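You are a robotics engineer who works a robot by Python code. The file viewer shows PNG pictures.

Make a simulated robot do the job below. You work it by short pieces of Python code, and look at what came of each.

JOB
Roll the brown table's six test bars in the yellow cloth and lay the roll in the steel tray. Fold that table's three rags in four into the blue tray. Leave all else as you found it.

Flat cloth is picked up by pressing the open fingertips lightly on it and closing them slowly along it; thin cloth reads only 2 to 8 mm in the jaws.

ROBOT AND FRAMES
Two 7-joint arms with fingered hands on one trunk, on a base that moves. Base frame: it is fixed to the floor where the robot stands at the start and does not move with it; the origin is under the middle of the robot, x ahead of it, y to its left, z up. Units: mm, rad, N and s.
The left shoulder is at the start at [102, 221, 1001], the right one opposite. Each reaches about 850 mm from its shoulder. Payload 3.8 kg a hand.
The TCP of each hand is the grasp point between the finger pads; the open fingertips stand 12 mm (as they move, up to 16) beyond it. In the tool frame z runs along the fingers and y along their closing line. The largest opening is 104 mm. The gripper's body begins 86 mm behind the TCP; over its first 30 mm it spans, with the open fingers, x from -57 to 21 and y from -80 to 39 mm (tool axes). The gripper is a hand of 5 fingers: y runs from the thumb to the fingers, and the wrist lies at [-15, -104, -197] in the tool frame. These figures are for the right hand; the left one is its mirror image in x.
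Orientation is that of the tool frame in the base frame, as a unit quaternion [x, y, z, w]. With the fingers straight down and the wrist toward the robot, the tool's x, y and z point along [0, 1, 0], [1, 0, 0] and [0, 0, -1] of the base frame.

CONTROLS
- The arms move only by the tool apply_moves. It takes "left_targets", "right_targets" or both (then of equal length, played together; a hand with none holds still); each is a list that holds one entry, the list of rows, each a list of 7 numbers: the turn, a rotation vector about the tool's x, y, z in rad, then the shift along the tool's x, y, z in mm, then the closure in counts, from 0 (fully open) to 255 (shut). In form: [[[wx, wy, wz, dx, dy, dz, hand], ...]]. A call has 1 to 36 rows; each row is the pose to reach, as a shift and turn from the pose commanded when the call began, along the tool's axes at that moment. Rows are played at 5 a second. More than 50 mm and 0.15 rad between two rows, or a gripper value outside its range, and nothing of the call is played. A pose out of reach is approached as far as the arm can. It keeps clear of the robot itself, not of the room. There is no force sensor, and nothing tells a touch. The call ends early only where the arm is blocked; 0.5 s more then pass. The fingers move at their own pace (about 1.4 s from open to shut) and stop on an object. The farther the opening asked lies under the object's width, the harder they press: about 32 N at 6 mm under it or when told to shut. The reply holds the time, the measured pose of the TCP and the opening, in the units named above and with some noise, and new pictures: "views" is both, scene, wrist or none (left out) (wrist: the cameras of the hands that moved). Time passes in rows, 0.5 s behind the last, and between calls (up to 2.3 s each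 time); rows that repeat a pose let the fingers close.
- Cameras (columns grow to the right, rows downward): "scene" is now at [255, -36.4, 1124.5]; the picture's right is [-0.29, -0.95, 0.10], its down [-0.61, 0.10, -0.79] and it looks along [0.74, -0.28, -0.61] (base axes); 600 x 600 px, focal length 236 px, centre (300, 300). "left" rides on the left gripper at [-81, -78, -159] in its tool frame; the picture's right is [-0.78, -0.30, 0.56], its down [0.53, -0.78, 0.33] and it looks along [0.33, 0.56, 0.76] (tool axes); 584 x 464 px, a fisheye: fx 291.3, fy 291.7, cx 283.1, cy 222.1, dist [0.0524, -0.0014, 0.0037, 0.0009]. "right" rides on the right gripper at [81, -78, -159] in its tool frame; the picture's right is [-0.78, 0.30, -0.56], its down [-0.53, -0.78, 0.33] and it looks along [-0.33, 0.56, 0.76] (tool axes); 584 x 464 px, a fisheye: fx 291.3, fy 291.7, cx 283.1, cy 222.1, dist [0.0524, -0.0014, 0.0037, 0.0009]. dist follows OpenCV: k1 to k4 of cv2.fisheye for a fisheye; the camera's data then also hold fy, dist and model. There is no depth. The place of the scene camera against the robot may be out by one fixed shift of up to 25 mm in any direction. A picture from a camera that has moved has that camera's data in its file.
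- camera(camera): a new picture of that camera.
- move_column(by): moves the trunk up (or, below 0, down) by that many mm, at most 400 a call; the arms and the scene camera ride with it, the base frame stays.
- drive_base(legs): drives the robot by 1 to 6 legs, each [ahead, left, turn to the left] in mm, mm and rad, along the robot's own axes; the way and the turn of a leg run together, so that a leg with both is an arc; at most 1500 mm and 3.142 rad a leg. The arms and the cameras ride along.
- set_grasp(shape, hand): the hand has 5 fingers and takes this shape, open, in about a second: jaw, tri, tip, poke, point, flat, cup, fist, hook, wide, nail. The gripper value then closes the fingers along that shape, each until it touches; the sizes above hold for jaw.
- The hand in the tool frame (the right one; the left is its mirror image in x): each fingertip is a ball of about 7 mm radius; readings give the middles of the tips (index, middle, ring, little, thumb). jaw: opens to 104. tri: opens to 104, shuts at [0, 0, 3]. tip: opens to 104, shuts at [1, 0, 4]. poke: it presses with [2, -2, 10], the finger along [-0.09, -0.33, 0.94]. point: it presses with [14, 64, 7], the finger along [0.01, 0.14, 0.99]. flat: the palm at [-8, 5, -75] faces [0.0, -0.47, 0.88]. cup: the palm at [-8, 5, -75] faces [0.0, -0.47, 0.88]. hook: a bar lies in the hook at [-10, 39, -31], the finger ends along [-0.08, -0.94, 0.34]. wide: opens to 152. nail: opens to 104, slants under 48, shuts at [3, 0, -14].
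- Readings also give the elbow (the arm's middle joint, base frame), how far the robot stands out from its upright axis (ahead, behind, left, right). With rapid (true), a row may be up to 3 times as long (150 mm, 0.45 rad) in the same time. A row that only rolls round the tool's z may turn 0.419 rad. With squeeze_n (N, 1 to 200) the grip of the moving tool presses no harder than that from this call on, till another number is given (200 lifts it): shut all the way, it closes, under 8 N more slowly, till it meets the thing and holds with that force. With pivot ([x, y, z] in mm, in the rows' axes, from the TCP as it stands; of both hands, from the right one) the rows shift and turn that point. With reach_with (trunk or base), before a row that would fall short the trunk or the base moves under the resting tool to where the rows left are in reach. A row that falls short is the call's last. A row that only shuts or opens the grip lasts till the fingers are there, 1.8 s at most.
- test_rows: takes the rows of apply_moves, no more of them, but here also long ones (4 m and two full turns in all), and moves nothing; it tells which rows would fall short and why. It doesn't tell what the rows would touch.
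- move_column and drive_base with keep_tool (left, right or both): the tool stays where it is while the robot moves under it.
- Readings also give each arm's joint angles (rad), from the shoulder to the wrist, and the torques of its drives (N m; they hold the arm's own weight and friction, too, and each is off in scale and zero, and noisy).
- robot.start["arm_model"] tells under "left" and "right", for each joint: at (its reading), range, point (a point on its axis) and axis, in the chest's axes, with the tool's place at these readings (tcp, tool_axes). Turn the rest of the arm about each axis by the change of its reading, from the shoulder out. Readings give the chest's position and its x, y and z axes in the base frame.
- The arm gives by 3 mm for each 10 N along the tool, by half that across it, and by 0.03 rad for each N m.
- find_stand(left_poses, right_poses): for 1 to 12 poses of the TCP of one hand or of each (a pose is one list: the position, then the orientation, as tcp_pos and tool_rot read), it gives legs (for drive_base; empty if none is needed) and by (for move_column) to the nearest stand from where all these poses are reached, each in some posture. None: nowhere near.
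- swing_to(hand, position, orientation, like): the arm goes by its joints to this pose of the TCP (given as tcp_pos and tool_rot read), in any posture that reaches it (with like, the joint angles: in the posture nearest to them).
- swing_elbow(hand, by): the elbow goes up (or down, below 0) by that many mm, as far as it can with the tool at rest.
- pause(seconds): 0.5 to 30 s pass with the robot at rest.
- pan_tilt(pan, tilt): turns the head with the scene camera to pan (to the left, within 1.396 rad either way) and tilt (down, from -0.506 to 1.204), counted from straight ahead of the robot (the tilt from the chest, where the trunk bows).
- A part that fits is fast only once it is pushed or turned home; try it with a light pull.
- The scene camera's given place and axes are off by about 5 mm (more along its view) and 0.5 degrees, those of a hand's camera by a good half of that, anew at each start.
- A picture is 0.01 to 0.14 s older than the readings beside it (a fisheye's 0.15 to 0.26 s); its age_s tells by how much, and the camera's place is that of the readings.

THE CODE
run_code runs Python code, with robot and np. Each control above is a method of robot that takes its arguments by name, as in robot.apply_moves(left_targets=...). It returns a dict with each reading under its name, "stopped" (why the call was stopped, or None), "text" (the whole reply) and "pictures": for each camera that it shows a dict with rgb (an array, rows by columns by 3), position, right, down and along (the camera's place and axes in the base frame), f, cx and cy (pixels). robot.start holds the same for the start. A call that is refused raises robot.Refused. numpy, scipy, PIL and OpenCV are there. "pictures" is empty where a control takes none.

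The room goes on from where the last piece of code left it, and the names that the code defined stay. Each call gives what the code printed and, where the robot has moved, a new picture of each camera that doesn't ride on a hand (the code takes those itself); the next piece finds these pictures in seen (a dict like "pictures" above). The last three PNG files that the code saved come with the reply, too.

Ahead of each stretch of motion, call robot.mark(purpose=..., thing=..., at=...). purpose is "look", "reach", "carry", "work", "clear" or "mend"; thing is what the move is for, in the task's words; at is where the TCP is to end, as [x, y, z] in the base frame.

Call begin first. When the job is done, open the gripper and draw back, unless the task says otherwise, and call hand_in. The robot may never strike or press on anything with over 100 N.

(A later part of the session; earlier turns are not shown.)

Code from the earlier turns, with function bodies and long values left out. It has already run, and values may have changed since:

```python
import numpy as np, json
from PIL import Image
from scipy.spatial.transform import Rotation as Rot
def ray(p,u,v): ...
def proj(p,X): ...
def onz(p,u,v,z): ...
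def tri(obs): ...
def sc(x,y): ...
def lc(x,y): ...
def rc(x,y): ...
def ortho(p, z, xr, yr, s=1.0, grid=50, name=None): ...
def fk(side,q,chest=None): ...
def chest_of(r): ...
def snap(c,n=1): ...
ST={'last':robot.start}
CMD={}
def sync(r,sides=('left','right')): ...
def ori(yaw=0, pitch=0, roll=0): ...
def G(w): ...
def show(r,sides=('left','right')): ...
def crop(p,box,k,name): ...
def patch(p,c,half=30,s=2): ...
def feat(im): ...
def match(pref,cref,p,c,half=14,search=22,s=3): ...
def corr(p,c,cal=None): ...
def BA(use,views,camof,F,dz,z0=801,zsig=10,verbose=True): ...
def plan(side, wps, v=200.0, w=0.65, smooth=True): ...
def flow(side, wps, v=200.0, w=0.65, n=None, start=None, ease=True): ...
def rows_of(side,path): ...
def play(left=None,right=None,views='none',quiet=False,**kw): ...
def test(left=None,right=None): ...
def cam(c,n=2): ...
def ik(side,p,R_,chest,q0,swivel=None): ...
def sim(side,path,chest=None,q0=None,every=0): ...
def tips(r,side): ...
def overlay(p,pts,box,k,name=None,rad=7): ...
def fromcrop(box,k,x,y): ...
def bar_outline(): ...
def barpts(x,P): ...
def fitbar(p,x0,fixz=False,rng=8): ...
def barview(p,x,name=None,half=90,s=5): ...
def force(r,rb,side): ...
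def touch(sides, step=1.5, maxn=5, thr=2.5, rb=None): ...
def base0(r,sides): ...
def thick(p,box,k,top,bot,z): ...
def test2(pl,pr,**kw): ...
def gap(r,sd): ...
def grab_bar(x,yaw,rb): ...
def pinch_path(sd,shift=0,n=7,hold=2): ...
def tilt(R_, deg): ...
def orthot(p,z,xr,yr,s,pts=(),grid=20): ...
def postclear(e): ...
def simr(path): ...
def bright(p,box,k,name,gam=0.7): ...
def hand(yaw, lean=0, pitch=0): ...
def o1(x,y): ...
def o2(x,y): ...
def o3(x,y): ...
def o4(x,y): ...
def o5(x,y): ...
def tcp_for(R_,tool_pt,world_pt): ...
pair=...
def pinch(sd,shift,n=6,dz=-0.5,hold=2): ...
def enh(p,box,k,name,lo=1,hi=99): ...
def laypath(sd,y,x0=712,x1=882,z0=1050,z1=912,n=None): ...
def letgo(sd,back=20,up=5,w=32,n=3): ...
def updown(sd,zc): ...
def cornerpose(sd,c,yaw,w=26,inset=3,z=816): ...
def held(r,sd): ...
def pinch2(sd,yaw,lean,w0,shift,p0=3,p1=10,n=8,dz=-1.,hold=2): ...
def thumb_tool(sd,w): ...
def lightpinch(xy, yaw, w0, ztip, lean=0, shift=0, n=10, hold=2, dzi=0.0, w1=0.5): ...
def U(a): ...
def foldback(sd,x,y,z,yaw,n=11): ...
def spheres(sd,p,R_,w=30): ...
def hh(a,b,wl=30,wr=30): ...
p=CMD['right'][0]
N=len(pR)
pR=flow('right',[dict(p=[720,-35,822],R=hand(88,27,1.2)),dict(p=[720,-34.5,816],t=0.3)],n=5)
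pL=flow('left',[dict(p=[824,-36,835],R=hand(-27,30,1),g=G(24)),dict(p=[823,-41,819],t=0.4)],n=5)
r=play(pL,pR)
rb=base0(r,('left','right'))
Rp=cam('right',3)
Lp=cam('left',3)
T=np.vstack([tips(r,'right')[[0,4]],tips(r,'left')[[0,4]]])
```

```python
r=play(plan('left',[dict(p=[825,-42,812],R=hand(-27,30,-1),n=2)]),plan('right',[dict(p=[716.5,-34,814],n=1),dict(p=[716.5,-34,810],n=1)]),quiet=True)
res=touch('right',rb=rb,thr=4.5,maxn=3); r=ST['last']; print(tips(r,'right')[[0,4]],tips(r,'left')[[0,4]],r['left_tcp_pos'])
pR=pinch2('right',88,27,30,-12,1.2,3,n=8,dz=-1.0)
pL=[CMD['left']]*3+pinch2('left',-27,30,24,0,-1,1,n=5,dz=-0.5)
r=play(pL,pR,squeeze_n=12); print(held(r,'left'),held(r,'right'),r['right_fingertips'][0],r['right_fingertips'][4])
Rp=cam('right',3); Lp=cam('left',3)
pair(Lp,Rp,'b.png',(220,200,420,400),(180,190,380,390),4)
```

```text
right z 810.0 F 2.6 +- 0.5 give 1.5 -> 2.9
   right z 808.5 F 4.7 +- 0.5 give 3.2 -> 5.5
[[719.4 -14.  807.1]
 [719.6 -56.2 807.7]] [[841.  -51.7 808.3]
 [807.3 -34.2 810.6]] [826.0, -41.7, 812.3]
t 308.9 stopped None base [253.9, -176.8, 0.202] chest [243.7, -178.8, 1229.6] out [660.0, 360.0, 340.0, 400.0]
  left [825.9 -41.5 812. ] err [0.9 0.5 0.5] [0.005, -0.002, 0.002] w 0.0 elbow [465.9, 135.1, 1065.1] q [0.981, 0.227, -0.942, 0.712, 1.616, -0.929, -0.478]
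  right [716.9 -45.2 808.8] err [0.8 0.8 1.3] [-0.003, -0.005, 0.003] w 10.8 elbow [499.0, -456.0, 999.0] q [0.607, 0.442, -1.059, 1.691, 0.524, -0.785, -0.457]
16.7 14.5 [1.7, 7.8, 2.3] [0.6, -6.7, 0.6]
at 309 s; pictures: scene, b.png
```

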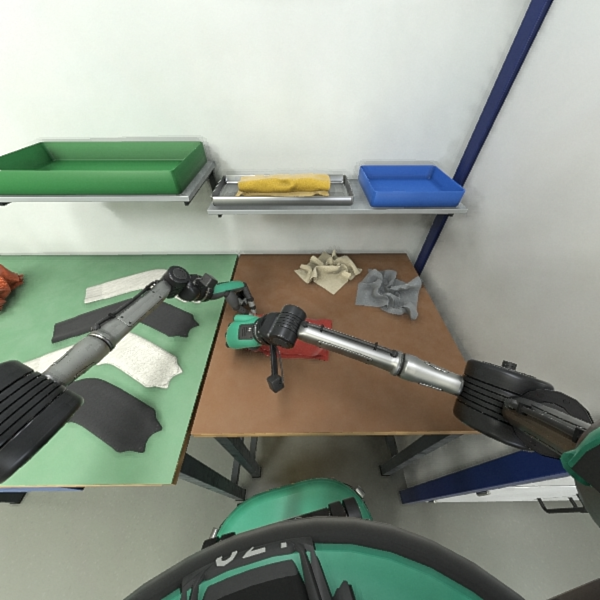

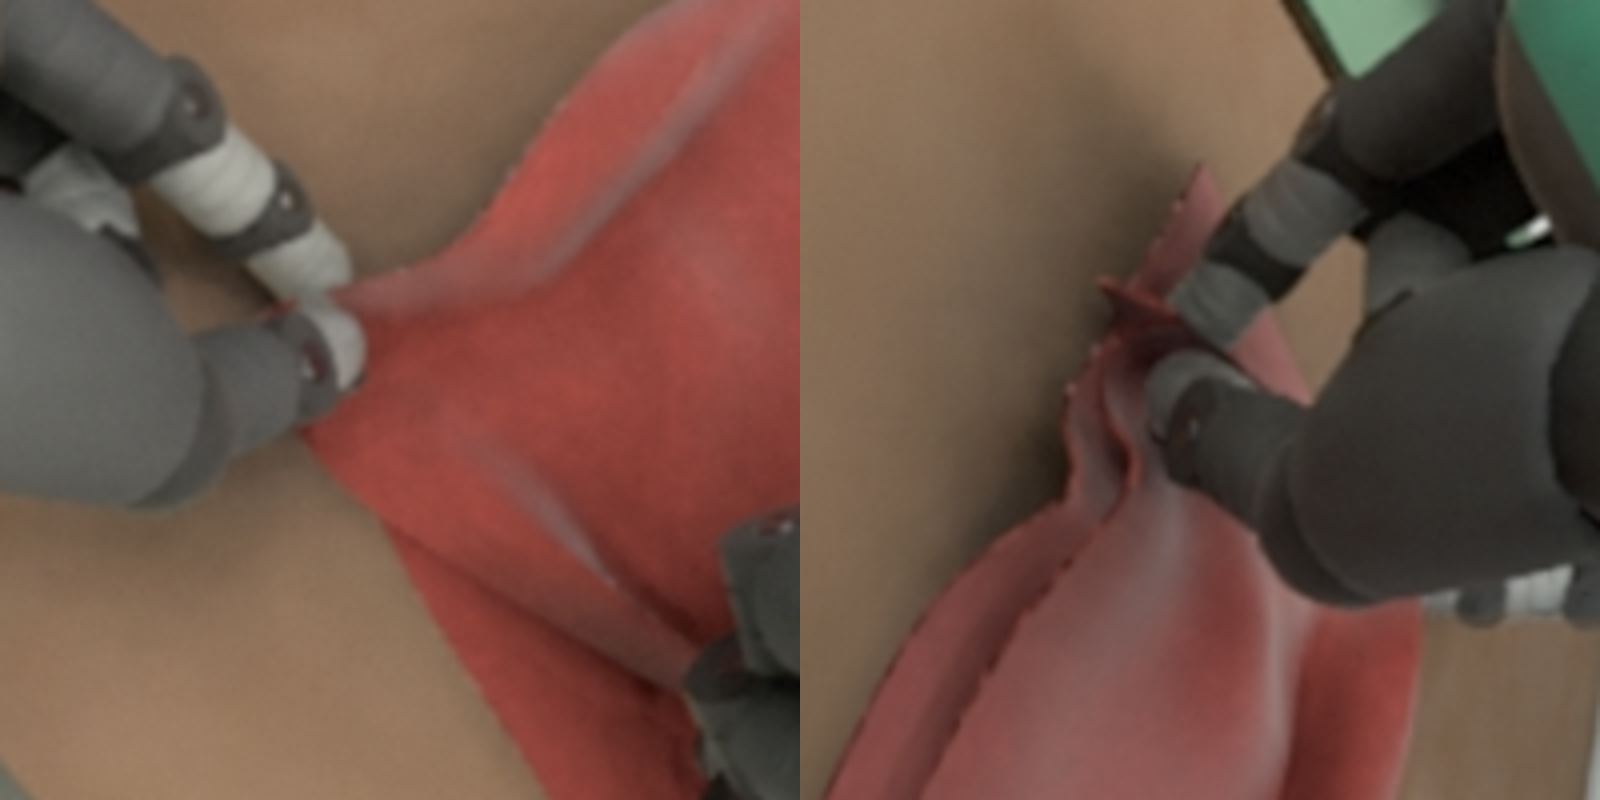

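```python
robot.mark(purpose='work',thing='red rag',at=[717,-52,835])
r=play(plan('left',[dict(p=CMD['left'][0]+[-2,-6,24],n=3)]),plan('right',[dict(p=CMD['right'][0]+[0,-5,27],n=3)])); print(held(r,'left'),held(r,'right'))
Rp=cam('right',3); Lp=cam('left',3); S=cam('scene',2)
pair(Lp,Rp,'b.png',(220,160,500,440),(130,170,410,450),3)
ortho(S,804,(620,900),(-330,80),3,20,'a.png')
```

```text
t 310.3 stopped None base [253.9, -176.8, 0.202] chest [244.6, -178.6, 1229.9] out [660.0, 360.0, 360.0, 410.0]
  left [823.7 -47.3 834.9] err [ 0.7  0.7 -0.6] [0.004, 0.0, 0.002] w 0.0 elbow [459.9, 151.1, 1065.0] q [0.977, 0.284, -0.958, 0.855, 1.578, -0.935, -0.36]
  right [717.3 -51.4 832.5] err [ 1.2 -0.4 -2. ] [-0.0, -0.001, 0.004] w 6.8 elbow [502.9, -464.0, 1004.9] q [0.627, 0.471, -1.04, 1.763, 0.552, -0.846, -0.445]
13.5 13.5
at 311 s; pictures: scene, b.png, a.png
```

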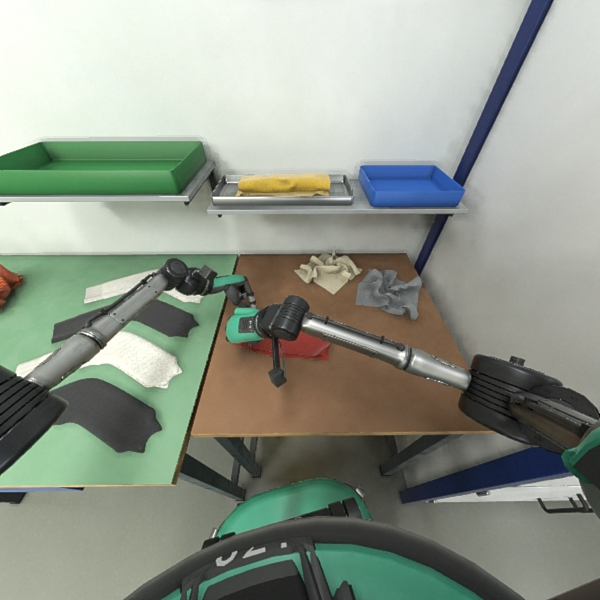

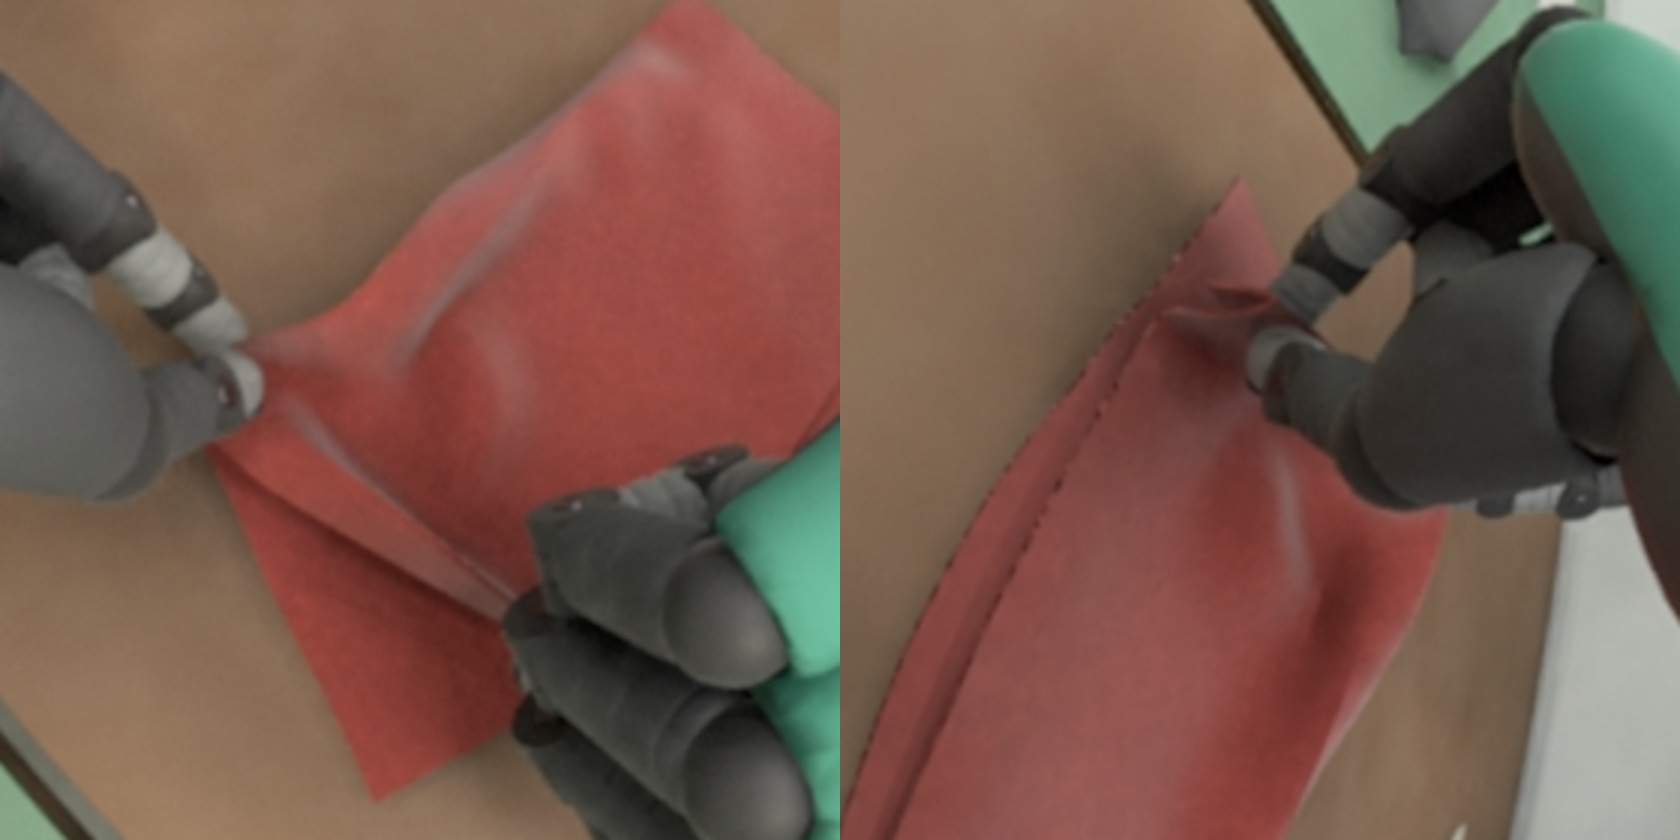

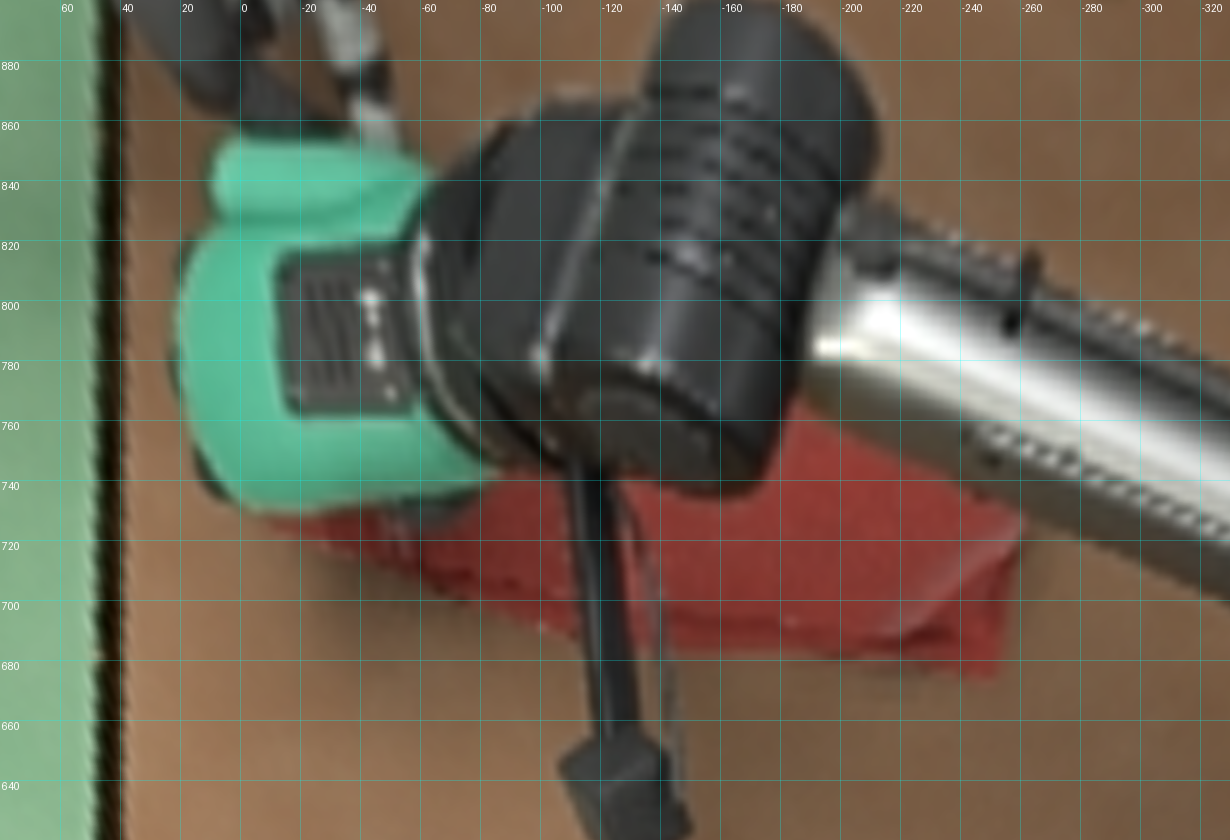

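```python
Image.fromarray(np.hstack([Lp['rgb'],Rp['rgb']])).resize((584*3,464*3//2),Image.BICUBIC).save('b.png')
Image.fromarray(np.hstack([orthot(Lp,804,(640,870),(-310,20),2.6),orthot(Rp,803,(640,870),(-310,20),2.6)])).save('a.png')
```

```text
at 311 s; pictures: b.png, a.png
```

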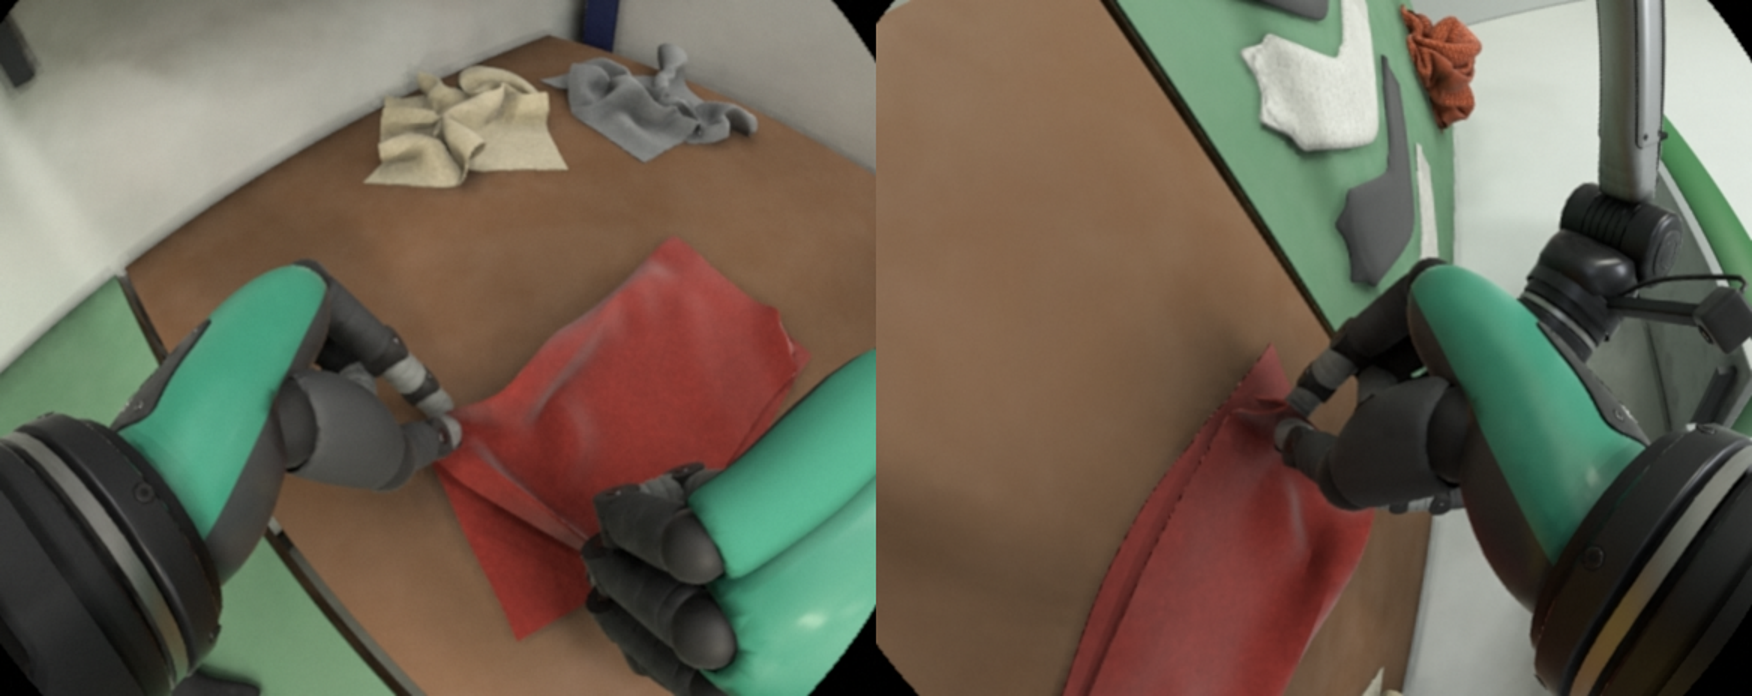

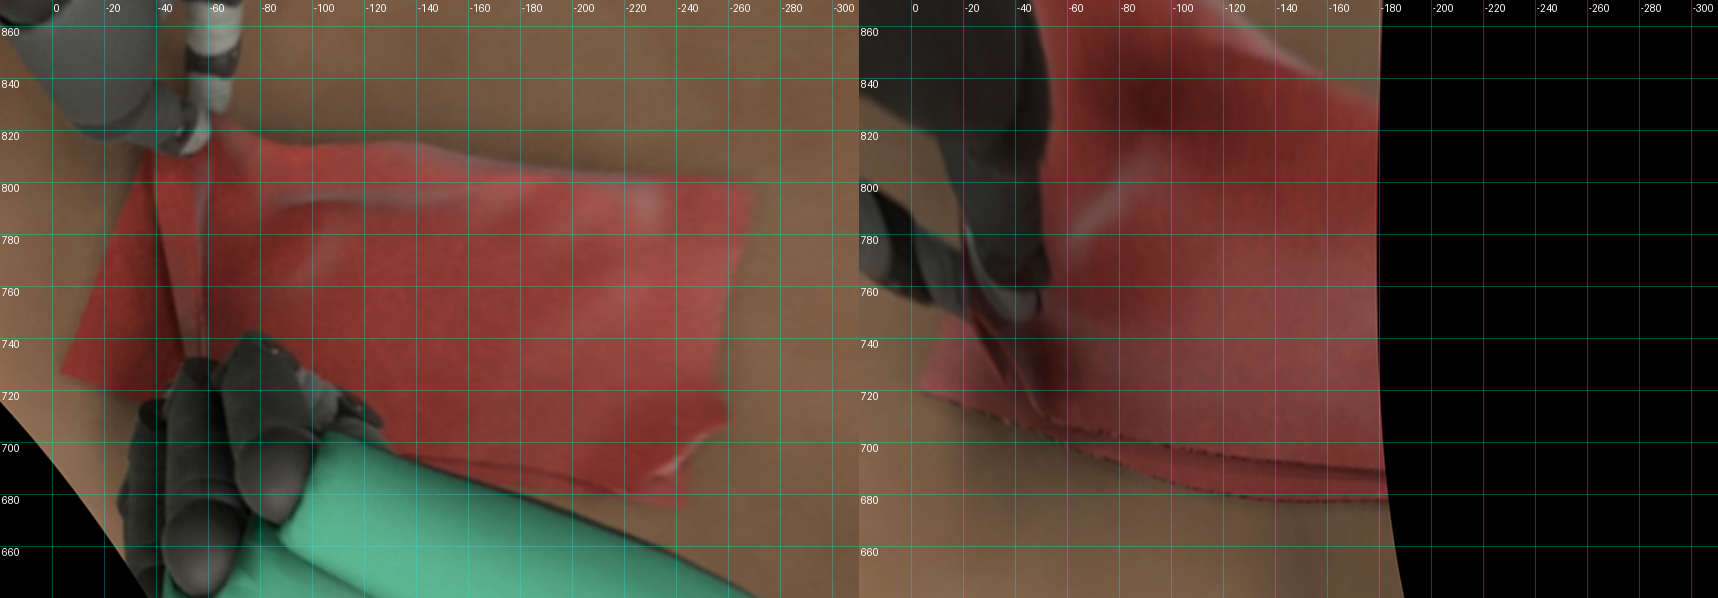

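```python
pL=flow('left',[dict(p=[820,-95,878],t=.6),dict(p=[812,-155,893],R=hand(-33,24,1),t=.6),dict(p=[803,-215,872],t=.6),dict(p=[795,-259,830],R=hand(-38,16,1),t=.6),dict(p=[795,-258,820],t=.3)],v=300,n=14)
pR=flow('right',[dict(p=[713,-87,872],t=.6),dict(p=[705,-135,885],R=hand(84,27,14),t=.6),dict(p=[698,-188,864],t=.6),dict(p=[692,-228,826],R=hand(79,25,26),t=.6),dict(p=[692,-227,817],t=.3)],v=300,n=14)
print(len(pL),len(pR),[hh(a,b,4,4)[0] for a,b in zip(pL,pR)],[round(np.linalg.norm(a[0]-b[0])) for a,b in zip(pL,pR)]); simr(pR); sim('left',pL); test2(pL,pR); print(hh(pL[-1],pR[-1],4,4))
```

```text
14 14 [32, 30, 29, 30, 31, 32, 31, 30, 29, 28, 28, 28, 28, 28] [107, 107, 107, 108, 109, 109, 109, 109, 109, 108, 108, 108, 108, 108]
post clearance of the elbow centre 0 at [ 446.8 -626.  1105.3] end elbow [ 416.8 -621.9 1075.4] q [0.2, 1.08, -0.81, 1.92, 2.08, -0.24, -1.81] err 0.1
left end elbow [ 487.7   46.8 1071.1] wrist [ 751.9 -137.8 1003.7] q [1.03, -0.07, -1.26, 0.86, 1.2, -0.76, -0.03] worst 0.2 min-y elbow [ 487.7   46.8 1071.1]
14 every row is in reach
(28, 34, 24, 810, 804)
at 311 s; pictures: scene
```

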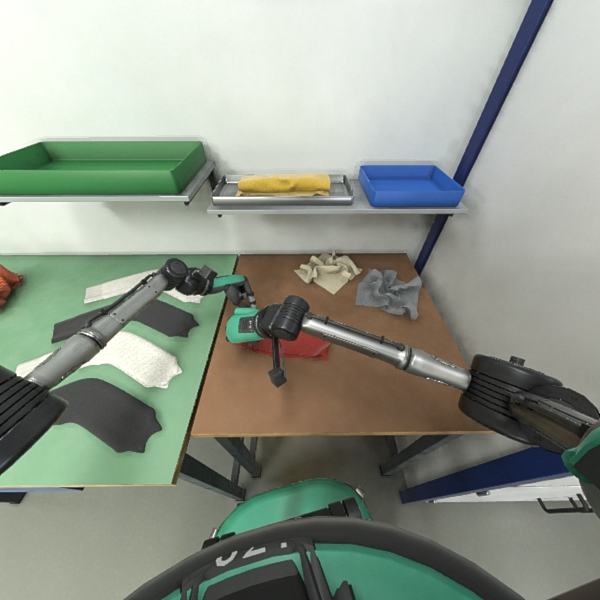

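```python
def jac(side,q,chest):
    t,T,pts,axs=fk(side,q,chest)
    J=np.vstack([np.cross(axs,t-pts).T/1000,axs.T]); return J,pts,axs
def swingq(side,q,by,chest=None):
    chest=chest or chest_of(ST['last']); q=np.array(q,float); t,T,pts,axs=fk(side,q,chest); z0=pts[3][2]
    R_=T if isinstance(T,Rot) else Rot.from_matrix(T)
    for i in range(400):
        J,pts,axs=jac(side,q,chest); nv=np.linalg.svd(J)[2][-1]
        dz=(np.cross(axs[:3],pts[3]-pts[:3])[:,2]*nv[:3]).sum()
        if abs(dz)<3 or (pts[3][2]-z0-by)*np.sign(by)>=0: break
        q=q+nv*np.sign(dz*by)*0.01
    return q,pts[3]
def simr2(path,q,quiet=False):
    chest=chest_of(ST['last']); m=1e9; worst=0
    for p,R_,g in path:
        q,e,pts=ik('right',p,R_,chest,q); worst=max(worst,e)
        for t in(0,.15,.3):
            c=postclear(pts[3]*(1-t)+pts[5]*t)+t*100
            if c<m: m=c;w=pts[3]
    if not quiet: print('clear',round(m),'at',w,'end elbow',pts[3],'q',np.round(q,2).tolist(),'worst',round(worst,1))
    return m,q
for by in(-20,-35,-50):
    q,e=swingq('right',ST['last']['right_joint angles'],by); print(by,e,np.round(q,2).tolist()); simr2(pR,q)
```

```text
-20 [ 479.8 -450.7  984.8] [0.51, 0.4, -0.9, 1.76, 0.53, -0.9, -0.57]
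clear 13 at [ 420.6 -619.9 1074.6] end elbow [ 400.8 -616.1 1059. ] q [0.08, 1.02, -0.65, 1.92, 1.9, -0.31, -1.69] worst 0.2
-35 [ 459.9 -437.   970.4] [0.43, 0.33, -0.8, 1.76, 0.5, -0.95, -0.67]
clear 43 at [ 393.  -605.8 1042.8] end elbow [ 377.2 -602.8 1034.6] q [-0.04, 0.9, -0.47, 1.92, 1.73, -0.42, -1.61] worst 0.1
-50 [ 433.9 -415.4  955.4] [0.33, 0.23, -0.67, 1.76, 0.46, -1.01, -0.81]
clear 93 at [ 366.6 -557.2  991.4] end elbow [ 341.6 -569.1  997.5] q [-0.16, 0.69, -0.25, 1.92, 1.54, -0.63, -1.59] worst 0.1
at 311 s; pictures: none, as the robot has not moved
```

```python
def mkR(pe,le):
    return flow('right',[dict(p=[713,-87,872],t=.6),dict(p=[705,-135,885],R=hand(84,(27+le)/2,(3+pe)/2),t=.6),dict(p=[698,-188,864],t=.6),dict(p=[692,-228,826],R=hand(79,le,pe),t=.6),dict(p=[692,-227,817],t=.3)],v=300,n=14)
for by in(-55,-62,-70):
    q,e=swingq('right',ST['last']['right_joint angles'],by); print(by,e,np.round(q,2).tolist())
    for pe,le in((26,25),(15,22),(5,22)):
        pp=mkR(pe,le); simr2(pp,q); print('   hh',min(hh(a,b,4,4)[0] for a,b in zip(pL,pp)))
```

```text
-55 [ 421.9 -403.9  950.1] [0.29, 0.18, -0.61, 1.76, 0.44, -1.03, -0.87]
clear 118 at [ 352.8 -535.6  975.5] end elbow [ 325.2 -545.3  980.1] q [-0.19, 0.57, -0.16, 1.92, 1.46, -0.74, -1.6] worst 0.1
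   hh 27
clear 123 at [ 361.3 -522.3  969. ] end elbow [ 334.6 -537.4  975.3] q [-0.14, 0.55, -0.2, 2.0, 1.05, -0.83, -1.19] worst 0.1
   hh 18
clear 126 at [ 357.3 -521.   967.9] end elbow [ 344.9 -523.5  968.1] q [-0.08, 0.51, -0.26, 2.06, 0.74, -0.98, -0.94] worst 0.1
   hh 15
-62 [ 400.5 -380.8  943.3] [0.23, 0.08, -0.52, 1.76, 0.39, -1.08, -0.98]
clear 162 at [ 331.8 -495.5  954.7] end elbow [ 305.6 -504.   959. ] q [-0.21, 0.39, -0.04, 1.92, 1.35, -0.9, -1.64] worst 0.1
   hh 27
clear 166 at [ 340.8 -483.7  950.6] end elbow [ 314.1 -496.1  955.2] q [-0.17, 0.37, -0.09, 2.0, 1.0, -0.98, -1.3] worst 0.1
   hh 18
clear 169 at [ 336.5 -483.1  950.2] end elbow [ 324.  -485.3  950.8] q [-0.12, 0.35, -0.16, 2.06, 0.7, -1.08, -1.08] worst 0.1
   hh 15
-70 [ 379.2 -353.8  940.5] [0.17, -0.04, -0.43, 1.76, 0.34, -1.12, -1.1]
clear 207 at [ 315.7 -450.9  941.2] end elbow [ 293.1 -459.1  944.9] q [-0.21, 0.21, 0.06, 1.92, 1.25, -1.06, -1.69] worst 0.1
   hh 27
clear 212 at [ 324.1 -440.6  938.9] end elbow [ 299.6 -451.   942.3] q [-0.18, 0.2, 0.01, 2.0, 0.93, -1.11, -1.4] worst 0.1
   hh 18
clear 214 at [ 319.3 -440.6  938.9] end elbow [ 307.4 -442.6  939.9] q [-0.14, 0.18, -0.07, 2.06, 0.65, -1.17, -1.21] worst 0.1
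   hh 15
at 311 s; pictures: none, as the robot has not moved
```

```python
r=robot.swing_elbow(hand='right',by=-60); ST['last']=r; show(r,('right',))
m=simr(pR)
if m>115:
    robot.mark(purpose='work',thing='red rag',at=[692,-227,817])
    r=play(pL[:9],pR[:9]); m=simr(pR[9:])
    if m>110: r=play(pL[9:],pR[9:]); print(held(r,'left'),held(r,'right'))
Rp=cam('right',2); Lp=cam('left',2); S=cam('scene',2)
Image.fromarray(np.hstack([Lp['rgb'],Rp['rgb']])).resize((584*3,464*3//2),Image.BICUBIC).save('b.png')
Image.fromarray(np.hstack([orthot(S,806,(640,870),(-310,-40),3),orthot(Lp,806,(640,870),(-310,-40),3)])).save('a.png')
```

```text
t 312.4 stopped None base [253.9, -176.7, 0.202] chest [244.6, -178.6, 1229.4] out [660.0, 360.0, 360.0, 340.0]
  right [717.4 -51.7 832.4] err [ 1.3 -0.7 -2.1] [-0.002, -0.0, 0.005] w 6.8 elbow [416.9, -399.9, 947.9] q [0.279, 0.159, -0.593, 1.765, 0.428, -1.04, -0.892]
post clearance of the elbow centre 126 at [ 347.4 -529.1  970.7] end elbow [ 321.9 -539.6  976.1] q [-0.19, 0.55, -0.14, 1.92, 1.44, -0.76, -1.6] err 0.1
t 314.7 stopped None base [253.9, -176.8, 0.202] chest [244.3, -179.5, 1229.7] out [610.0, 360.0, 330.0, 450.0]
  left [ 805.  -209.1  874.2] err [ 1.1  0.3 -0.9] [-0.001, 0.001, 0.003] w 0.0 elbow [484.9, 98.8, 1076.0] q [1.054, 0.105, -1.157, 1.037, 1.309, -0.857, 0.031]
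  right [ 700.2 -184.1  866. ] err [ 1.5 -1.2 -1. ] [-0.0, -0.003, 0.006] w 6.8 elbow [369.9, -534.0, 977.0] q [0.003, 0.579, -0.323, 2.086, 0.937, -0.874, -1.061]
post clearance of the elbow centre 104 at [ 359.7 -547.9  983. ] end elbow [ 334.3 -559.6  989. ] q [-0.17, 0.64, -0.21, 1.92, 1.5, -0.68, -1.59] err 0.1
at 315 s; pictures: scene, b.png, a.png
```

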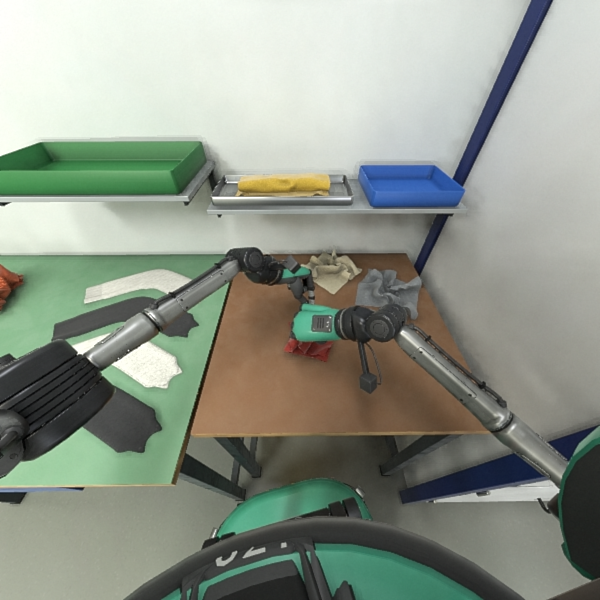

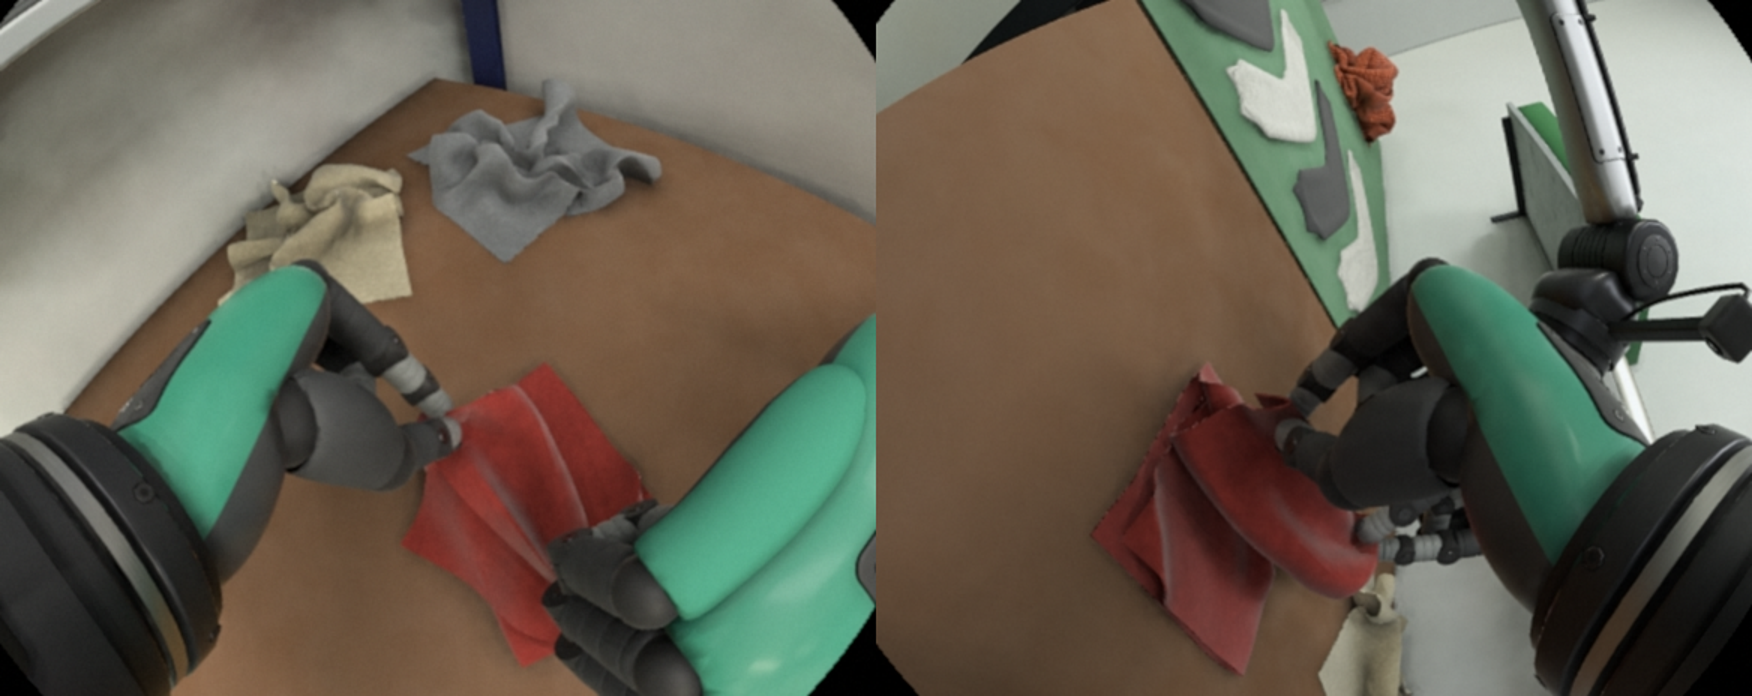

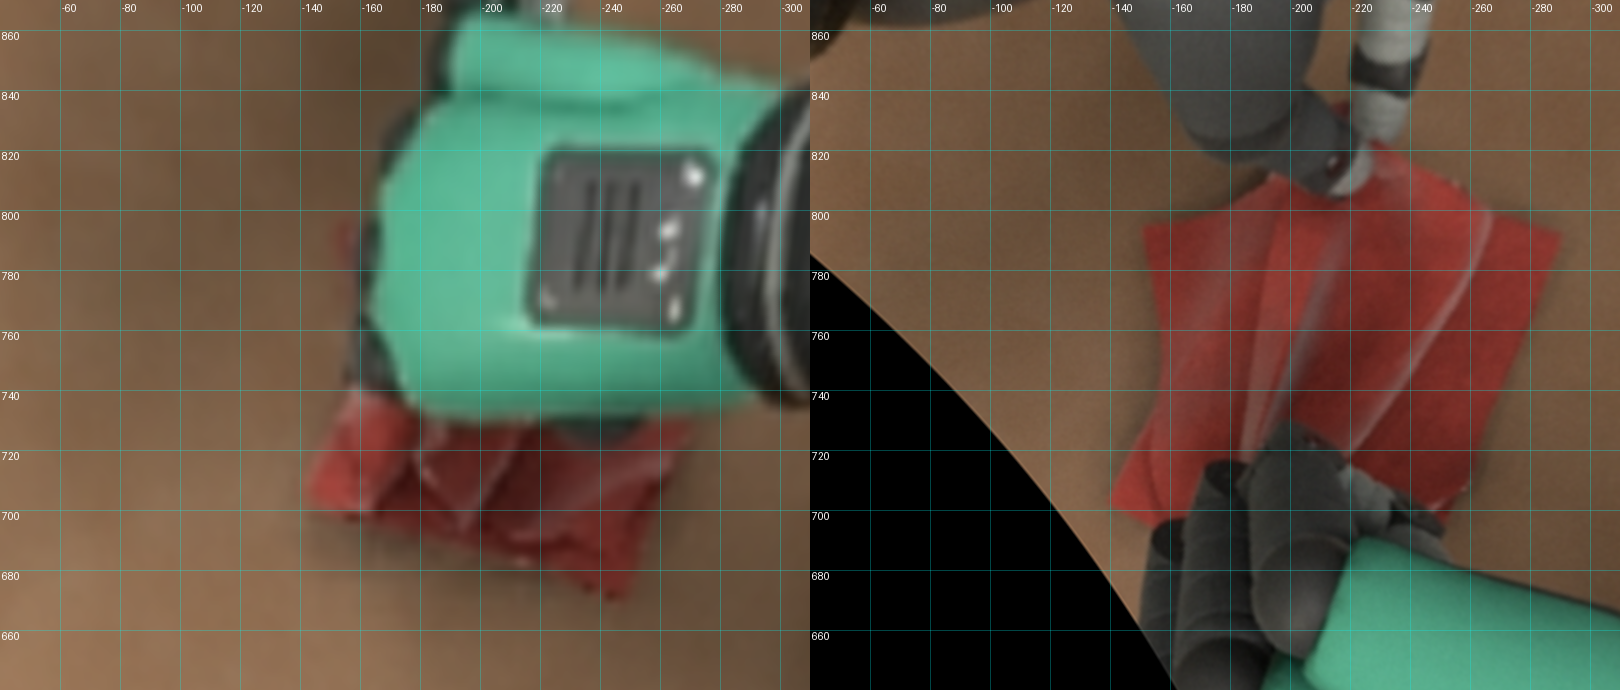

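```python
pL=flow('left',[dict(p=[793,-258,858],t=.6),dict(p=[787,-279,830],R=hand(-42,20,1),t=.5),dict(p=[787,-277,820],t=.3)],v=300,n=7)
pR=flow('right',[dict(p=[694,-220,850],t=.6),dict(p=[690,-238,826],R=hand(72,22,14),t=.5),dict(p=[690,-236,818],t=.3)],v=300,n=7)
print([hh(a,b,4,4)[0] for a,b in zip(pL,pR)]); m=simr(pR); sim('left',pL)
if m>104:
    r=play(pL,pR); print(held(r,'left'),held(r,'right'))
Rp=cam('right',2); Lp=cam('left',2); S=cam('scene',2)
Image.fromarray(np.hstack([Lp['rgb'],Rp['rgb']])).resize((584*3,464*3//2),Image.BICUBIC).save('b.png')
Image.fromarray(np.hstack([orthot(S,806,(640,870),(-340,-70),3),orthot(Lp,806,(640,870),(-340,-70),3)])).save('a.png')
```

```text
[26, 24, 22, 20, 18, 17, 17]
post clearance of the elbow centre 100 at [ 354.1 -559.9  990.7] end elbow [ 324.1 -545.7  979.5] q [-0.19, 0.58, -0.21, 2.07, 0.87, -0.76, -0.97] err 0.1
left end elbow [ 488.6   24.4 1074.4] wrist [ 760.8 -144.7  998.5] q [1.03, -0.15, -1.21, 0.73, 1.34, -0.79, -0.22] worst 0.1 min-y elbow [ 488.6   24.4 1074.4]
at 315 s; pictures: b.png, a.png
```

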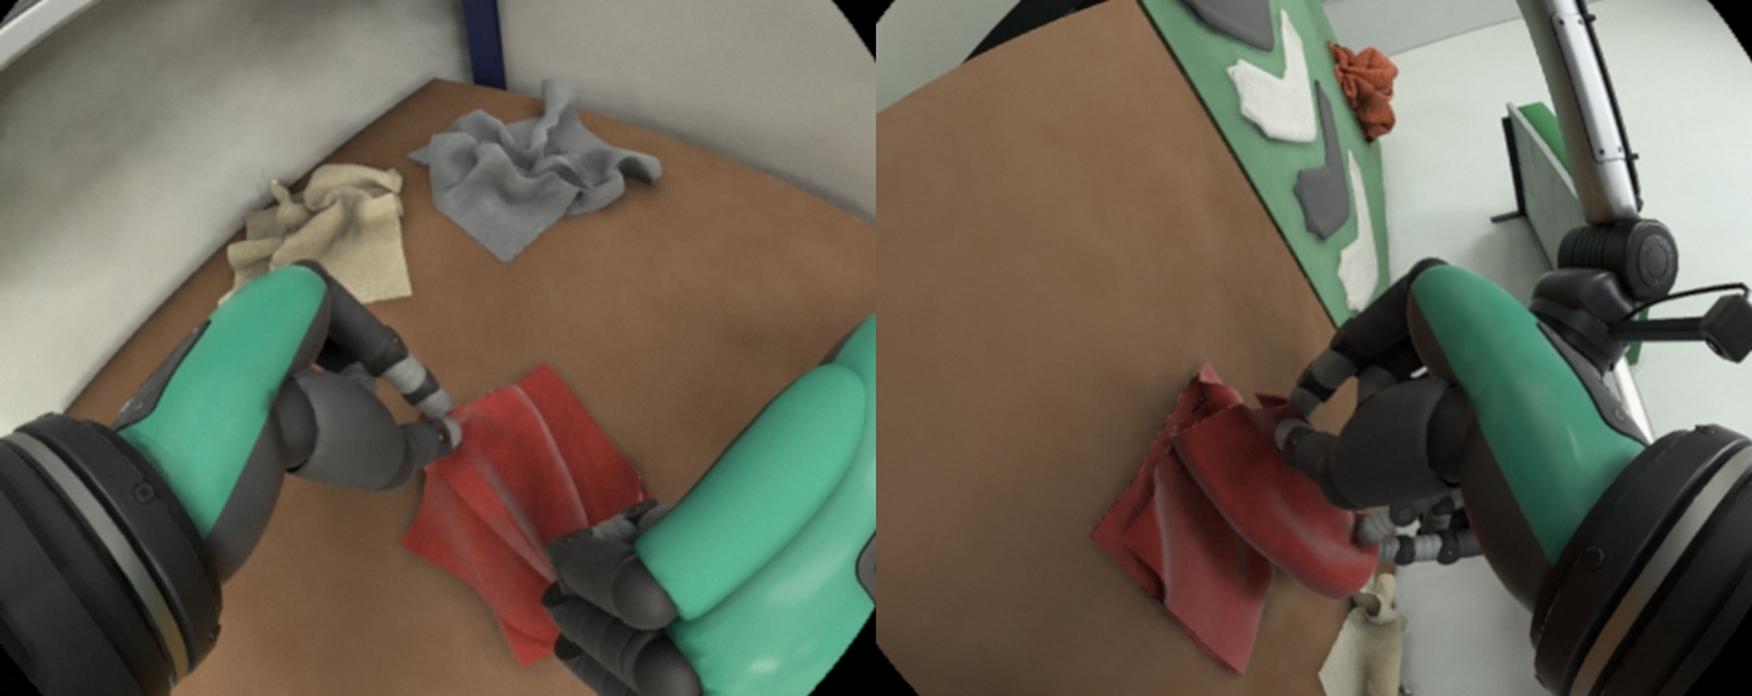

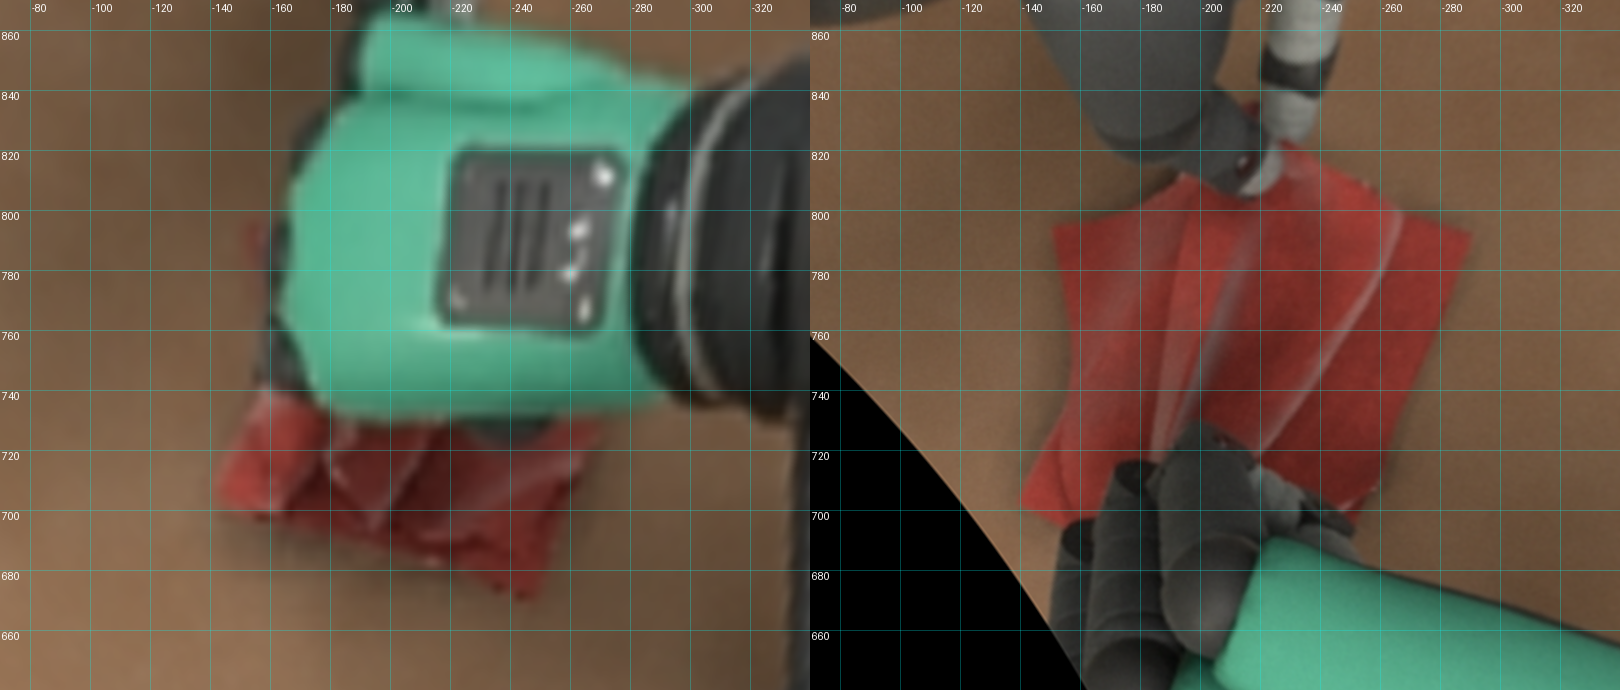

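```python
r=robot.swing_elbow(hand='right',by=-25); ST['last']=r; show(r,('right',))
pR=flow('right',[dict(p=[694,-220,850],t=.6),dict(p=[690,-238,826],R=hand(76,26,20),t=.5),dict(p=[690,-236,818],t=.3)],v=300,n=7)
print([hh(a,b,4,4)[0] for a,b in zip(pL,pR)]); m=simr(pR)
if m>104:
    r=play(pL,pR); print(held(r,'left'),held(r,'right'))
Rp=cam('right',2); Lp=cam('left',2); S=cam('scene',2)
Image.fromarray(np.hstack([Lp['rgb'],Rp['rgb']])).resize((584*3,464*3//2),Image.BICUBIC).save('b.png')
Image.fromarray(np.hstack([orthot(S,806,(640,870),(-340,-70),3),orthot(Lp,806,(640,870),(-340,-70),3)])).save('a.png')
```

```text
t 315.7 stopped None base [253.9, -176.8, 0.202] chest [244.5, -179.3, 1229.7] out [610.0, 360.0, 330.0, 410.0]
  right [ 700.2 -184.2  865.8] err [ 1.5 -1.3 -1.2] [-0.0, -0.003, 0.006] w 6.8 elbow [349.1, -498.9, 957.1] q [-0.047, 0.422, -0.222, 2.086, 0.899, -0.993, -1.173]
[26, 24, 22, 23, 25, 26, 26]
post clearance of the elbow centre 142 at [ 331.9 -522.7  966.4] end elbow [ 299.9 -520.9  966.9] q [-0.25, 0.45, -0.09, 2.02, 1.13, -0.8, -1.4] err 0.1
t 317.6 stopped None base [253.9, -176.7, 0.202] chest [244.4, -178.8, 1229.2] out [580.0, 360.0, 330.0, 420.0]
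  left [ 787.9 -275.9  819.7] err [ 0.9  1.1 -0.3] [0.0, 0.0, -0.003] w 0.0 elbow [497.0, 30.9, 1086.1] q [1.101, -0.127, -1.368, 0.726, 1.501, -0.733, -0.208]
  right [ 691.1 -236.7  816.9] err [ 1.1 -0.7 -1.1] [0.002, -0.001, 0.001] w 6.8 elbow [298.8, -519.1, 966.1] q [-0.248, 0.443, -0.082, 2.014, 1.131, -0.806, -1.41]
14.7 13.8
at 318 s; pictures: scene, b.png, a.png
```

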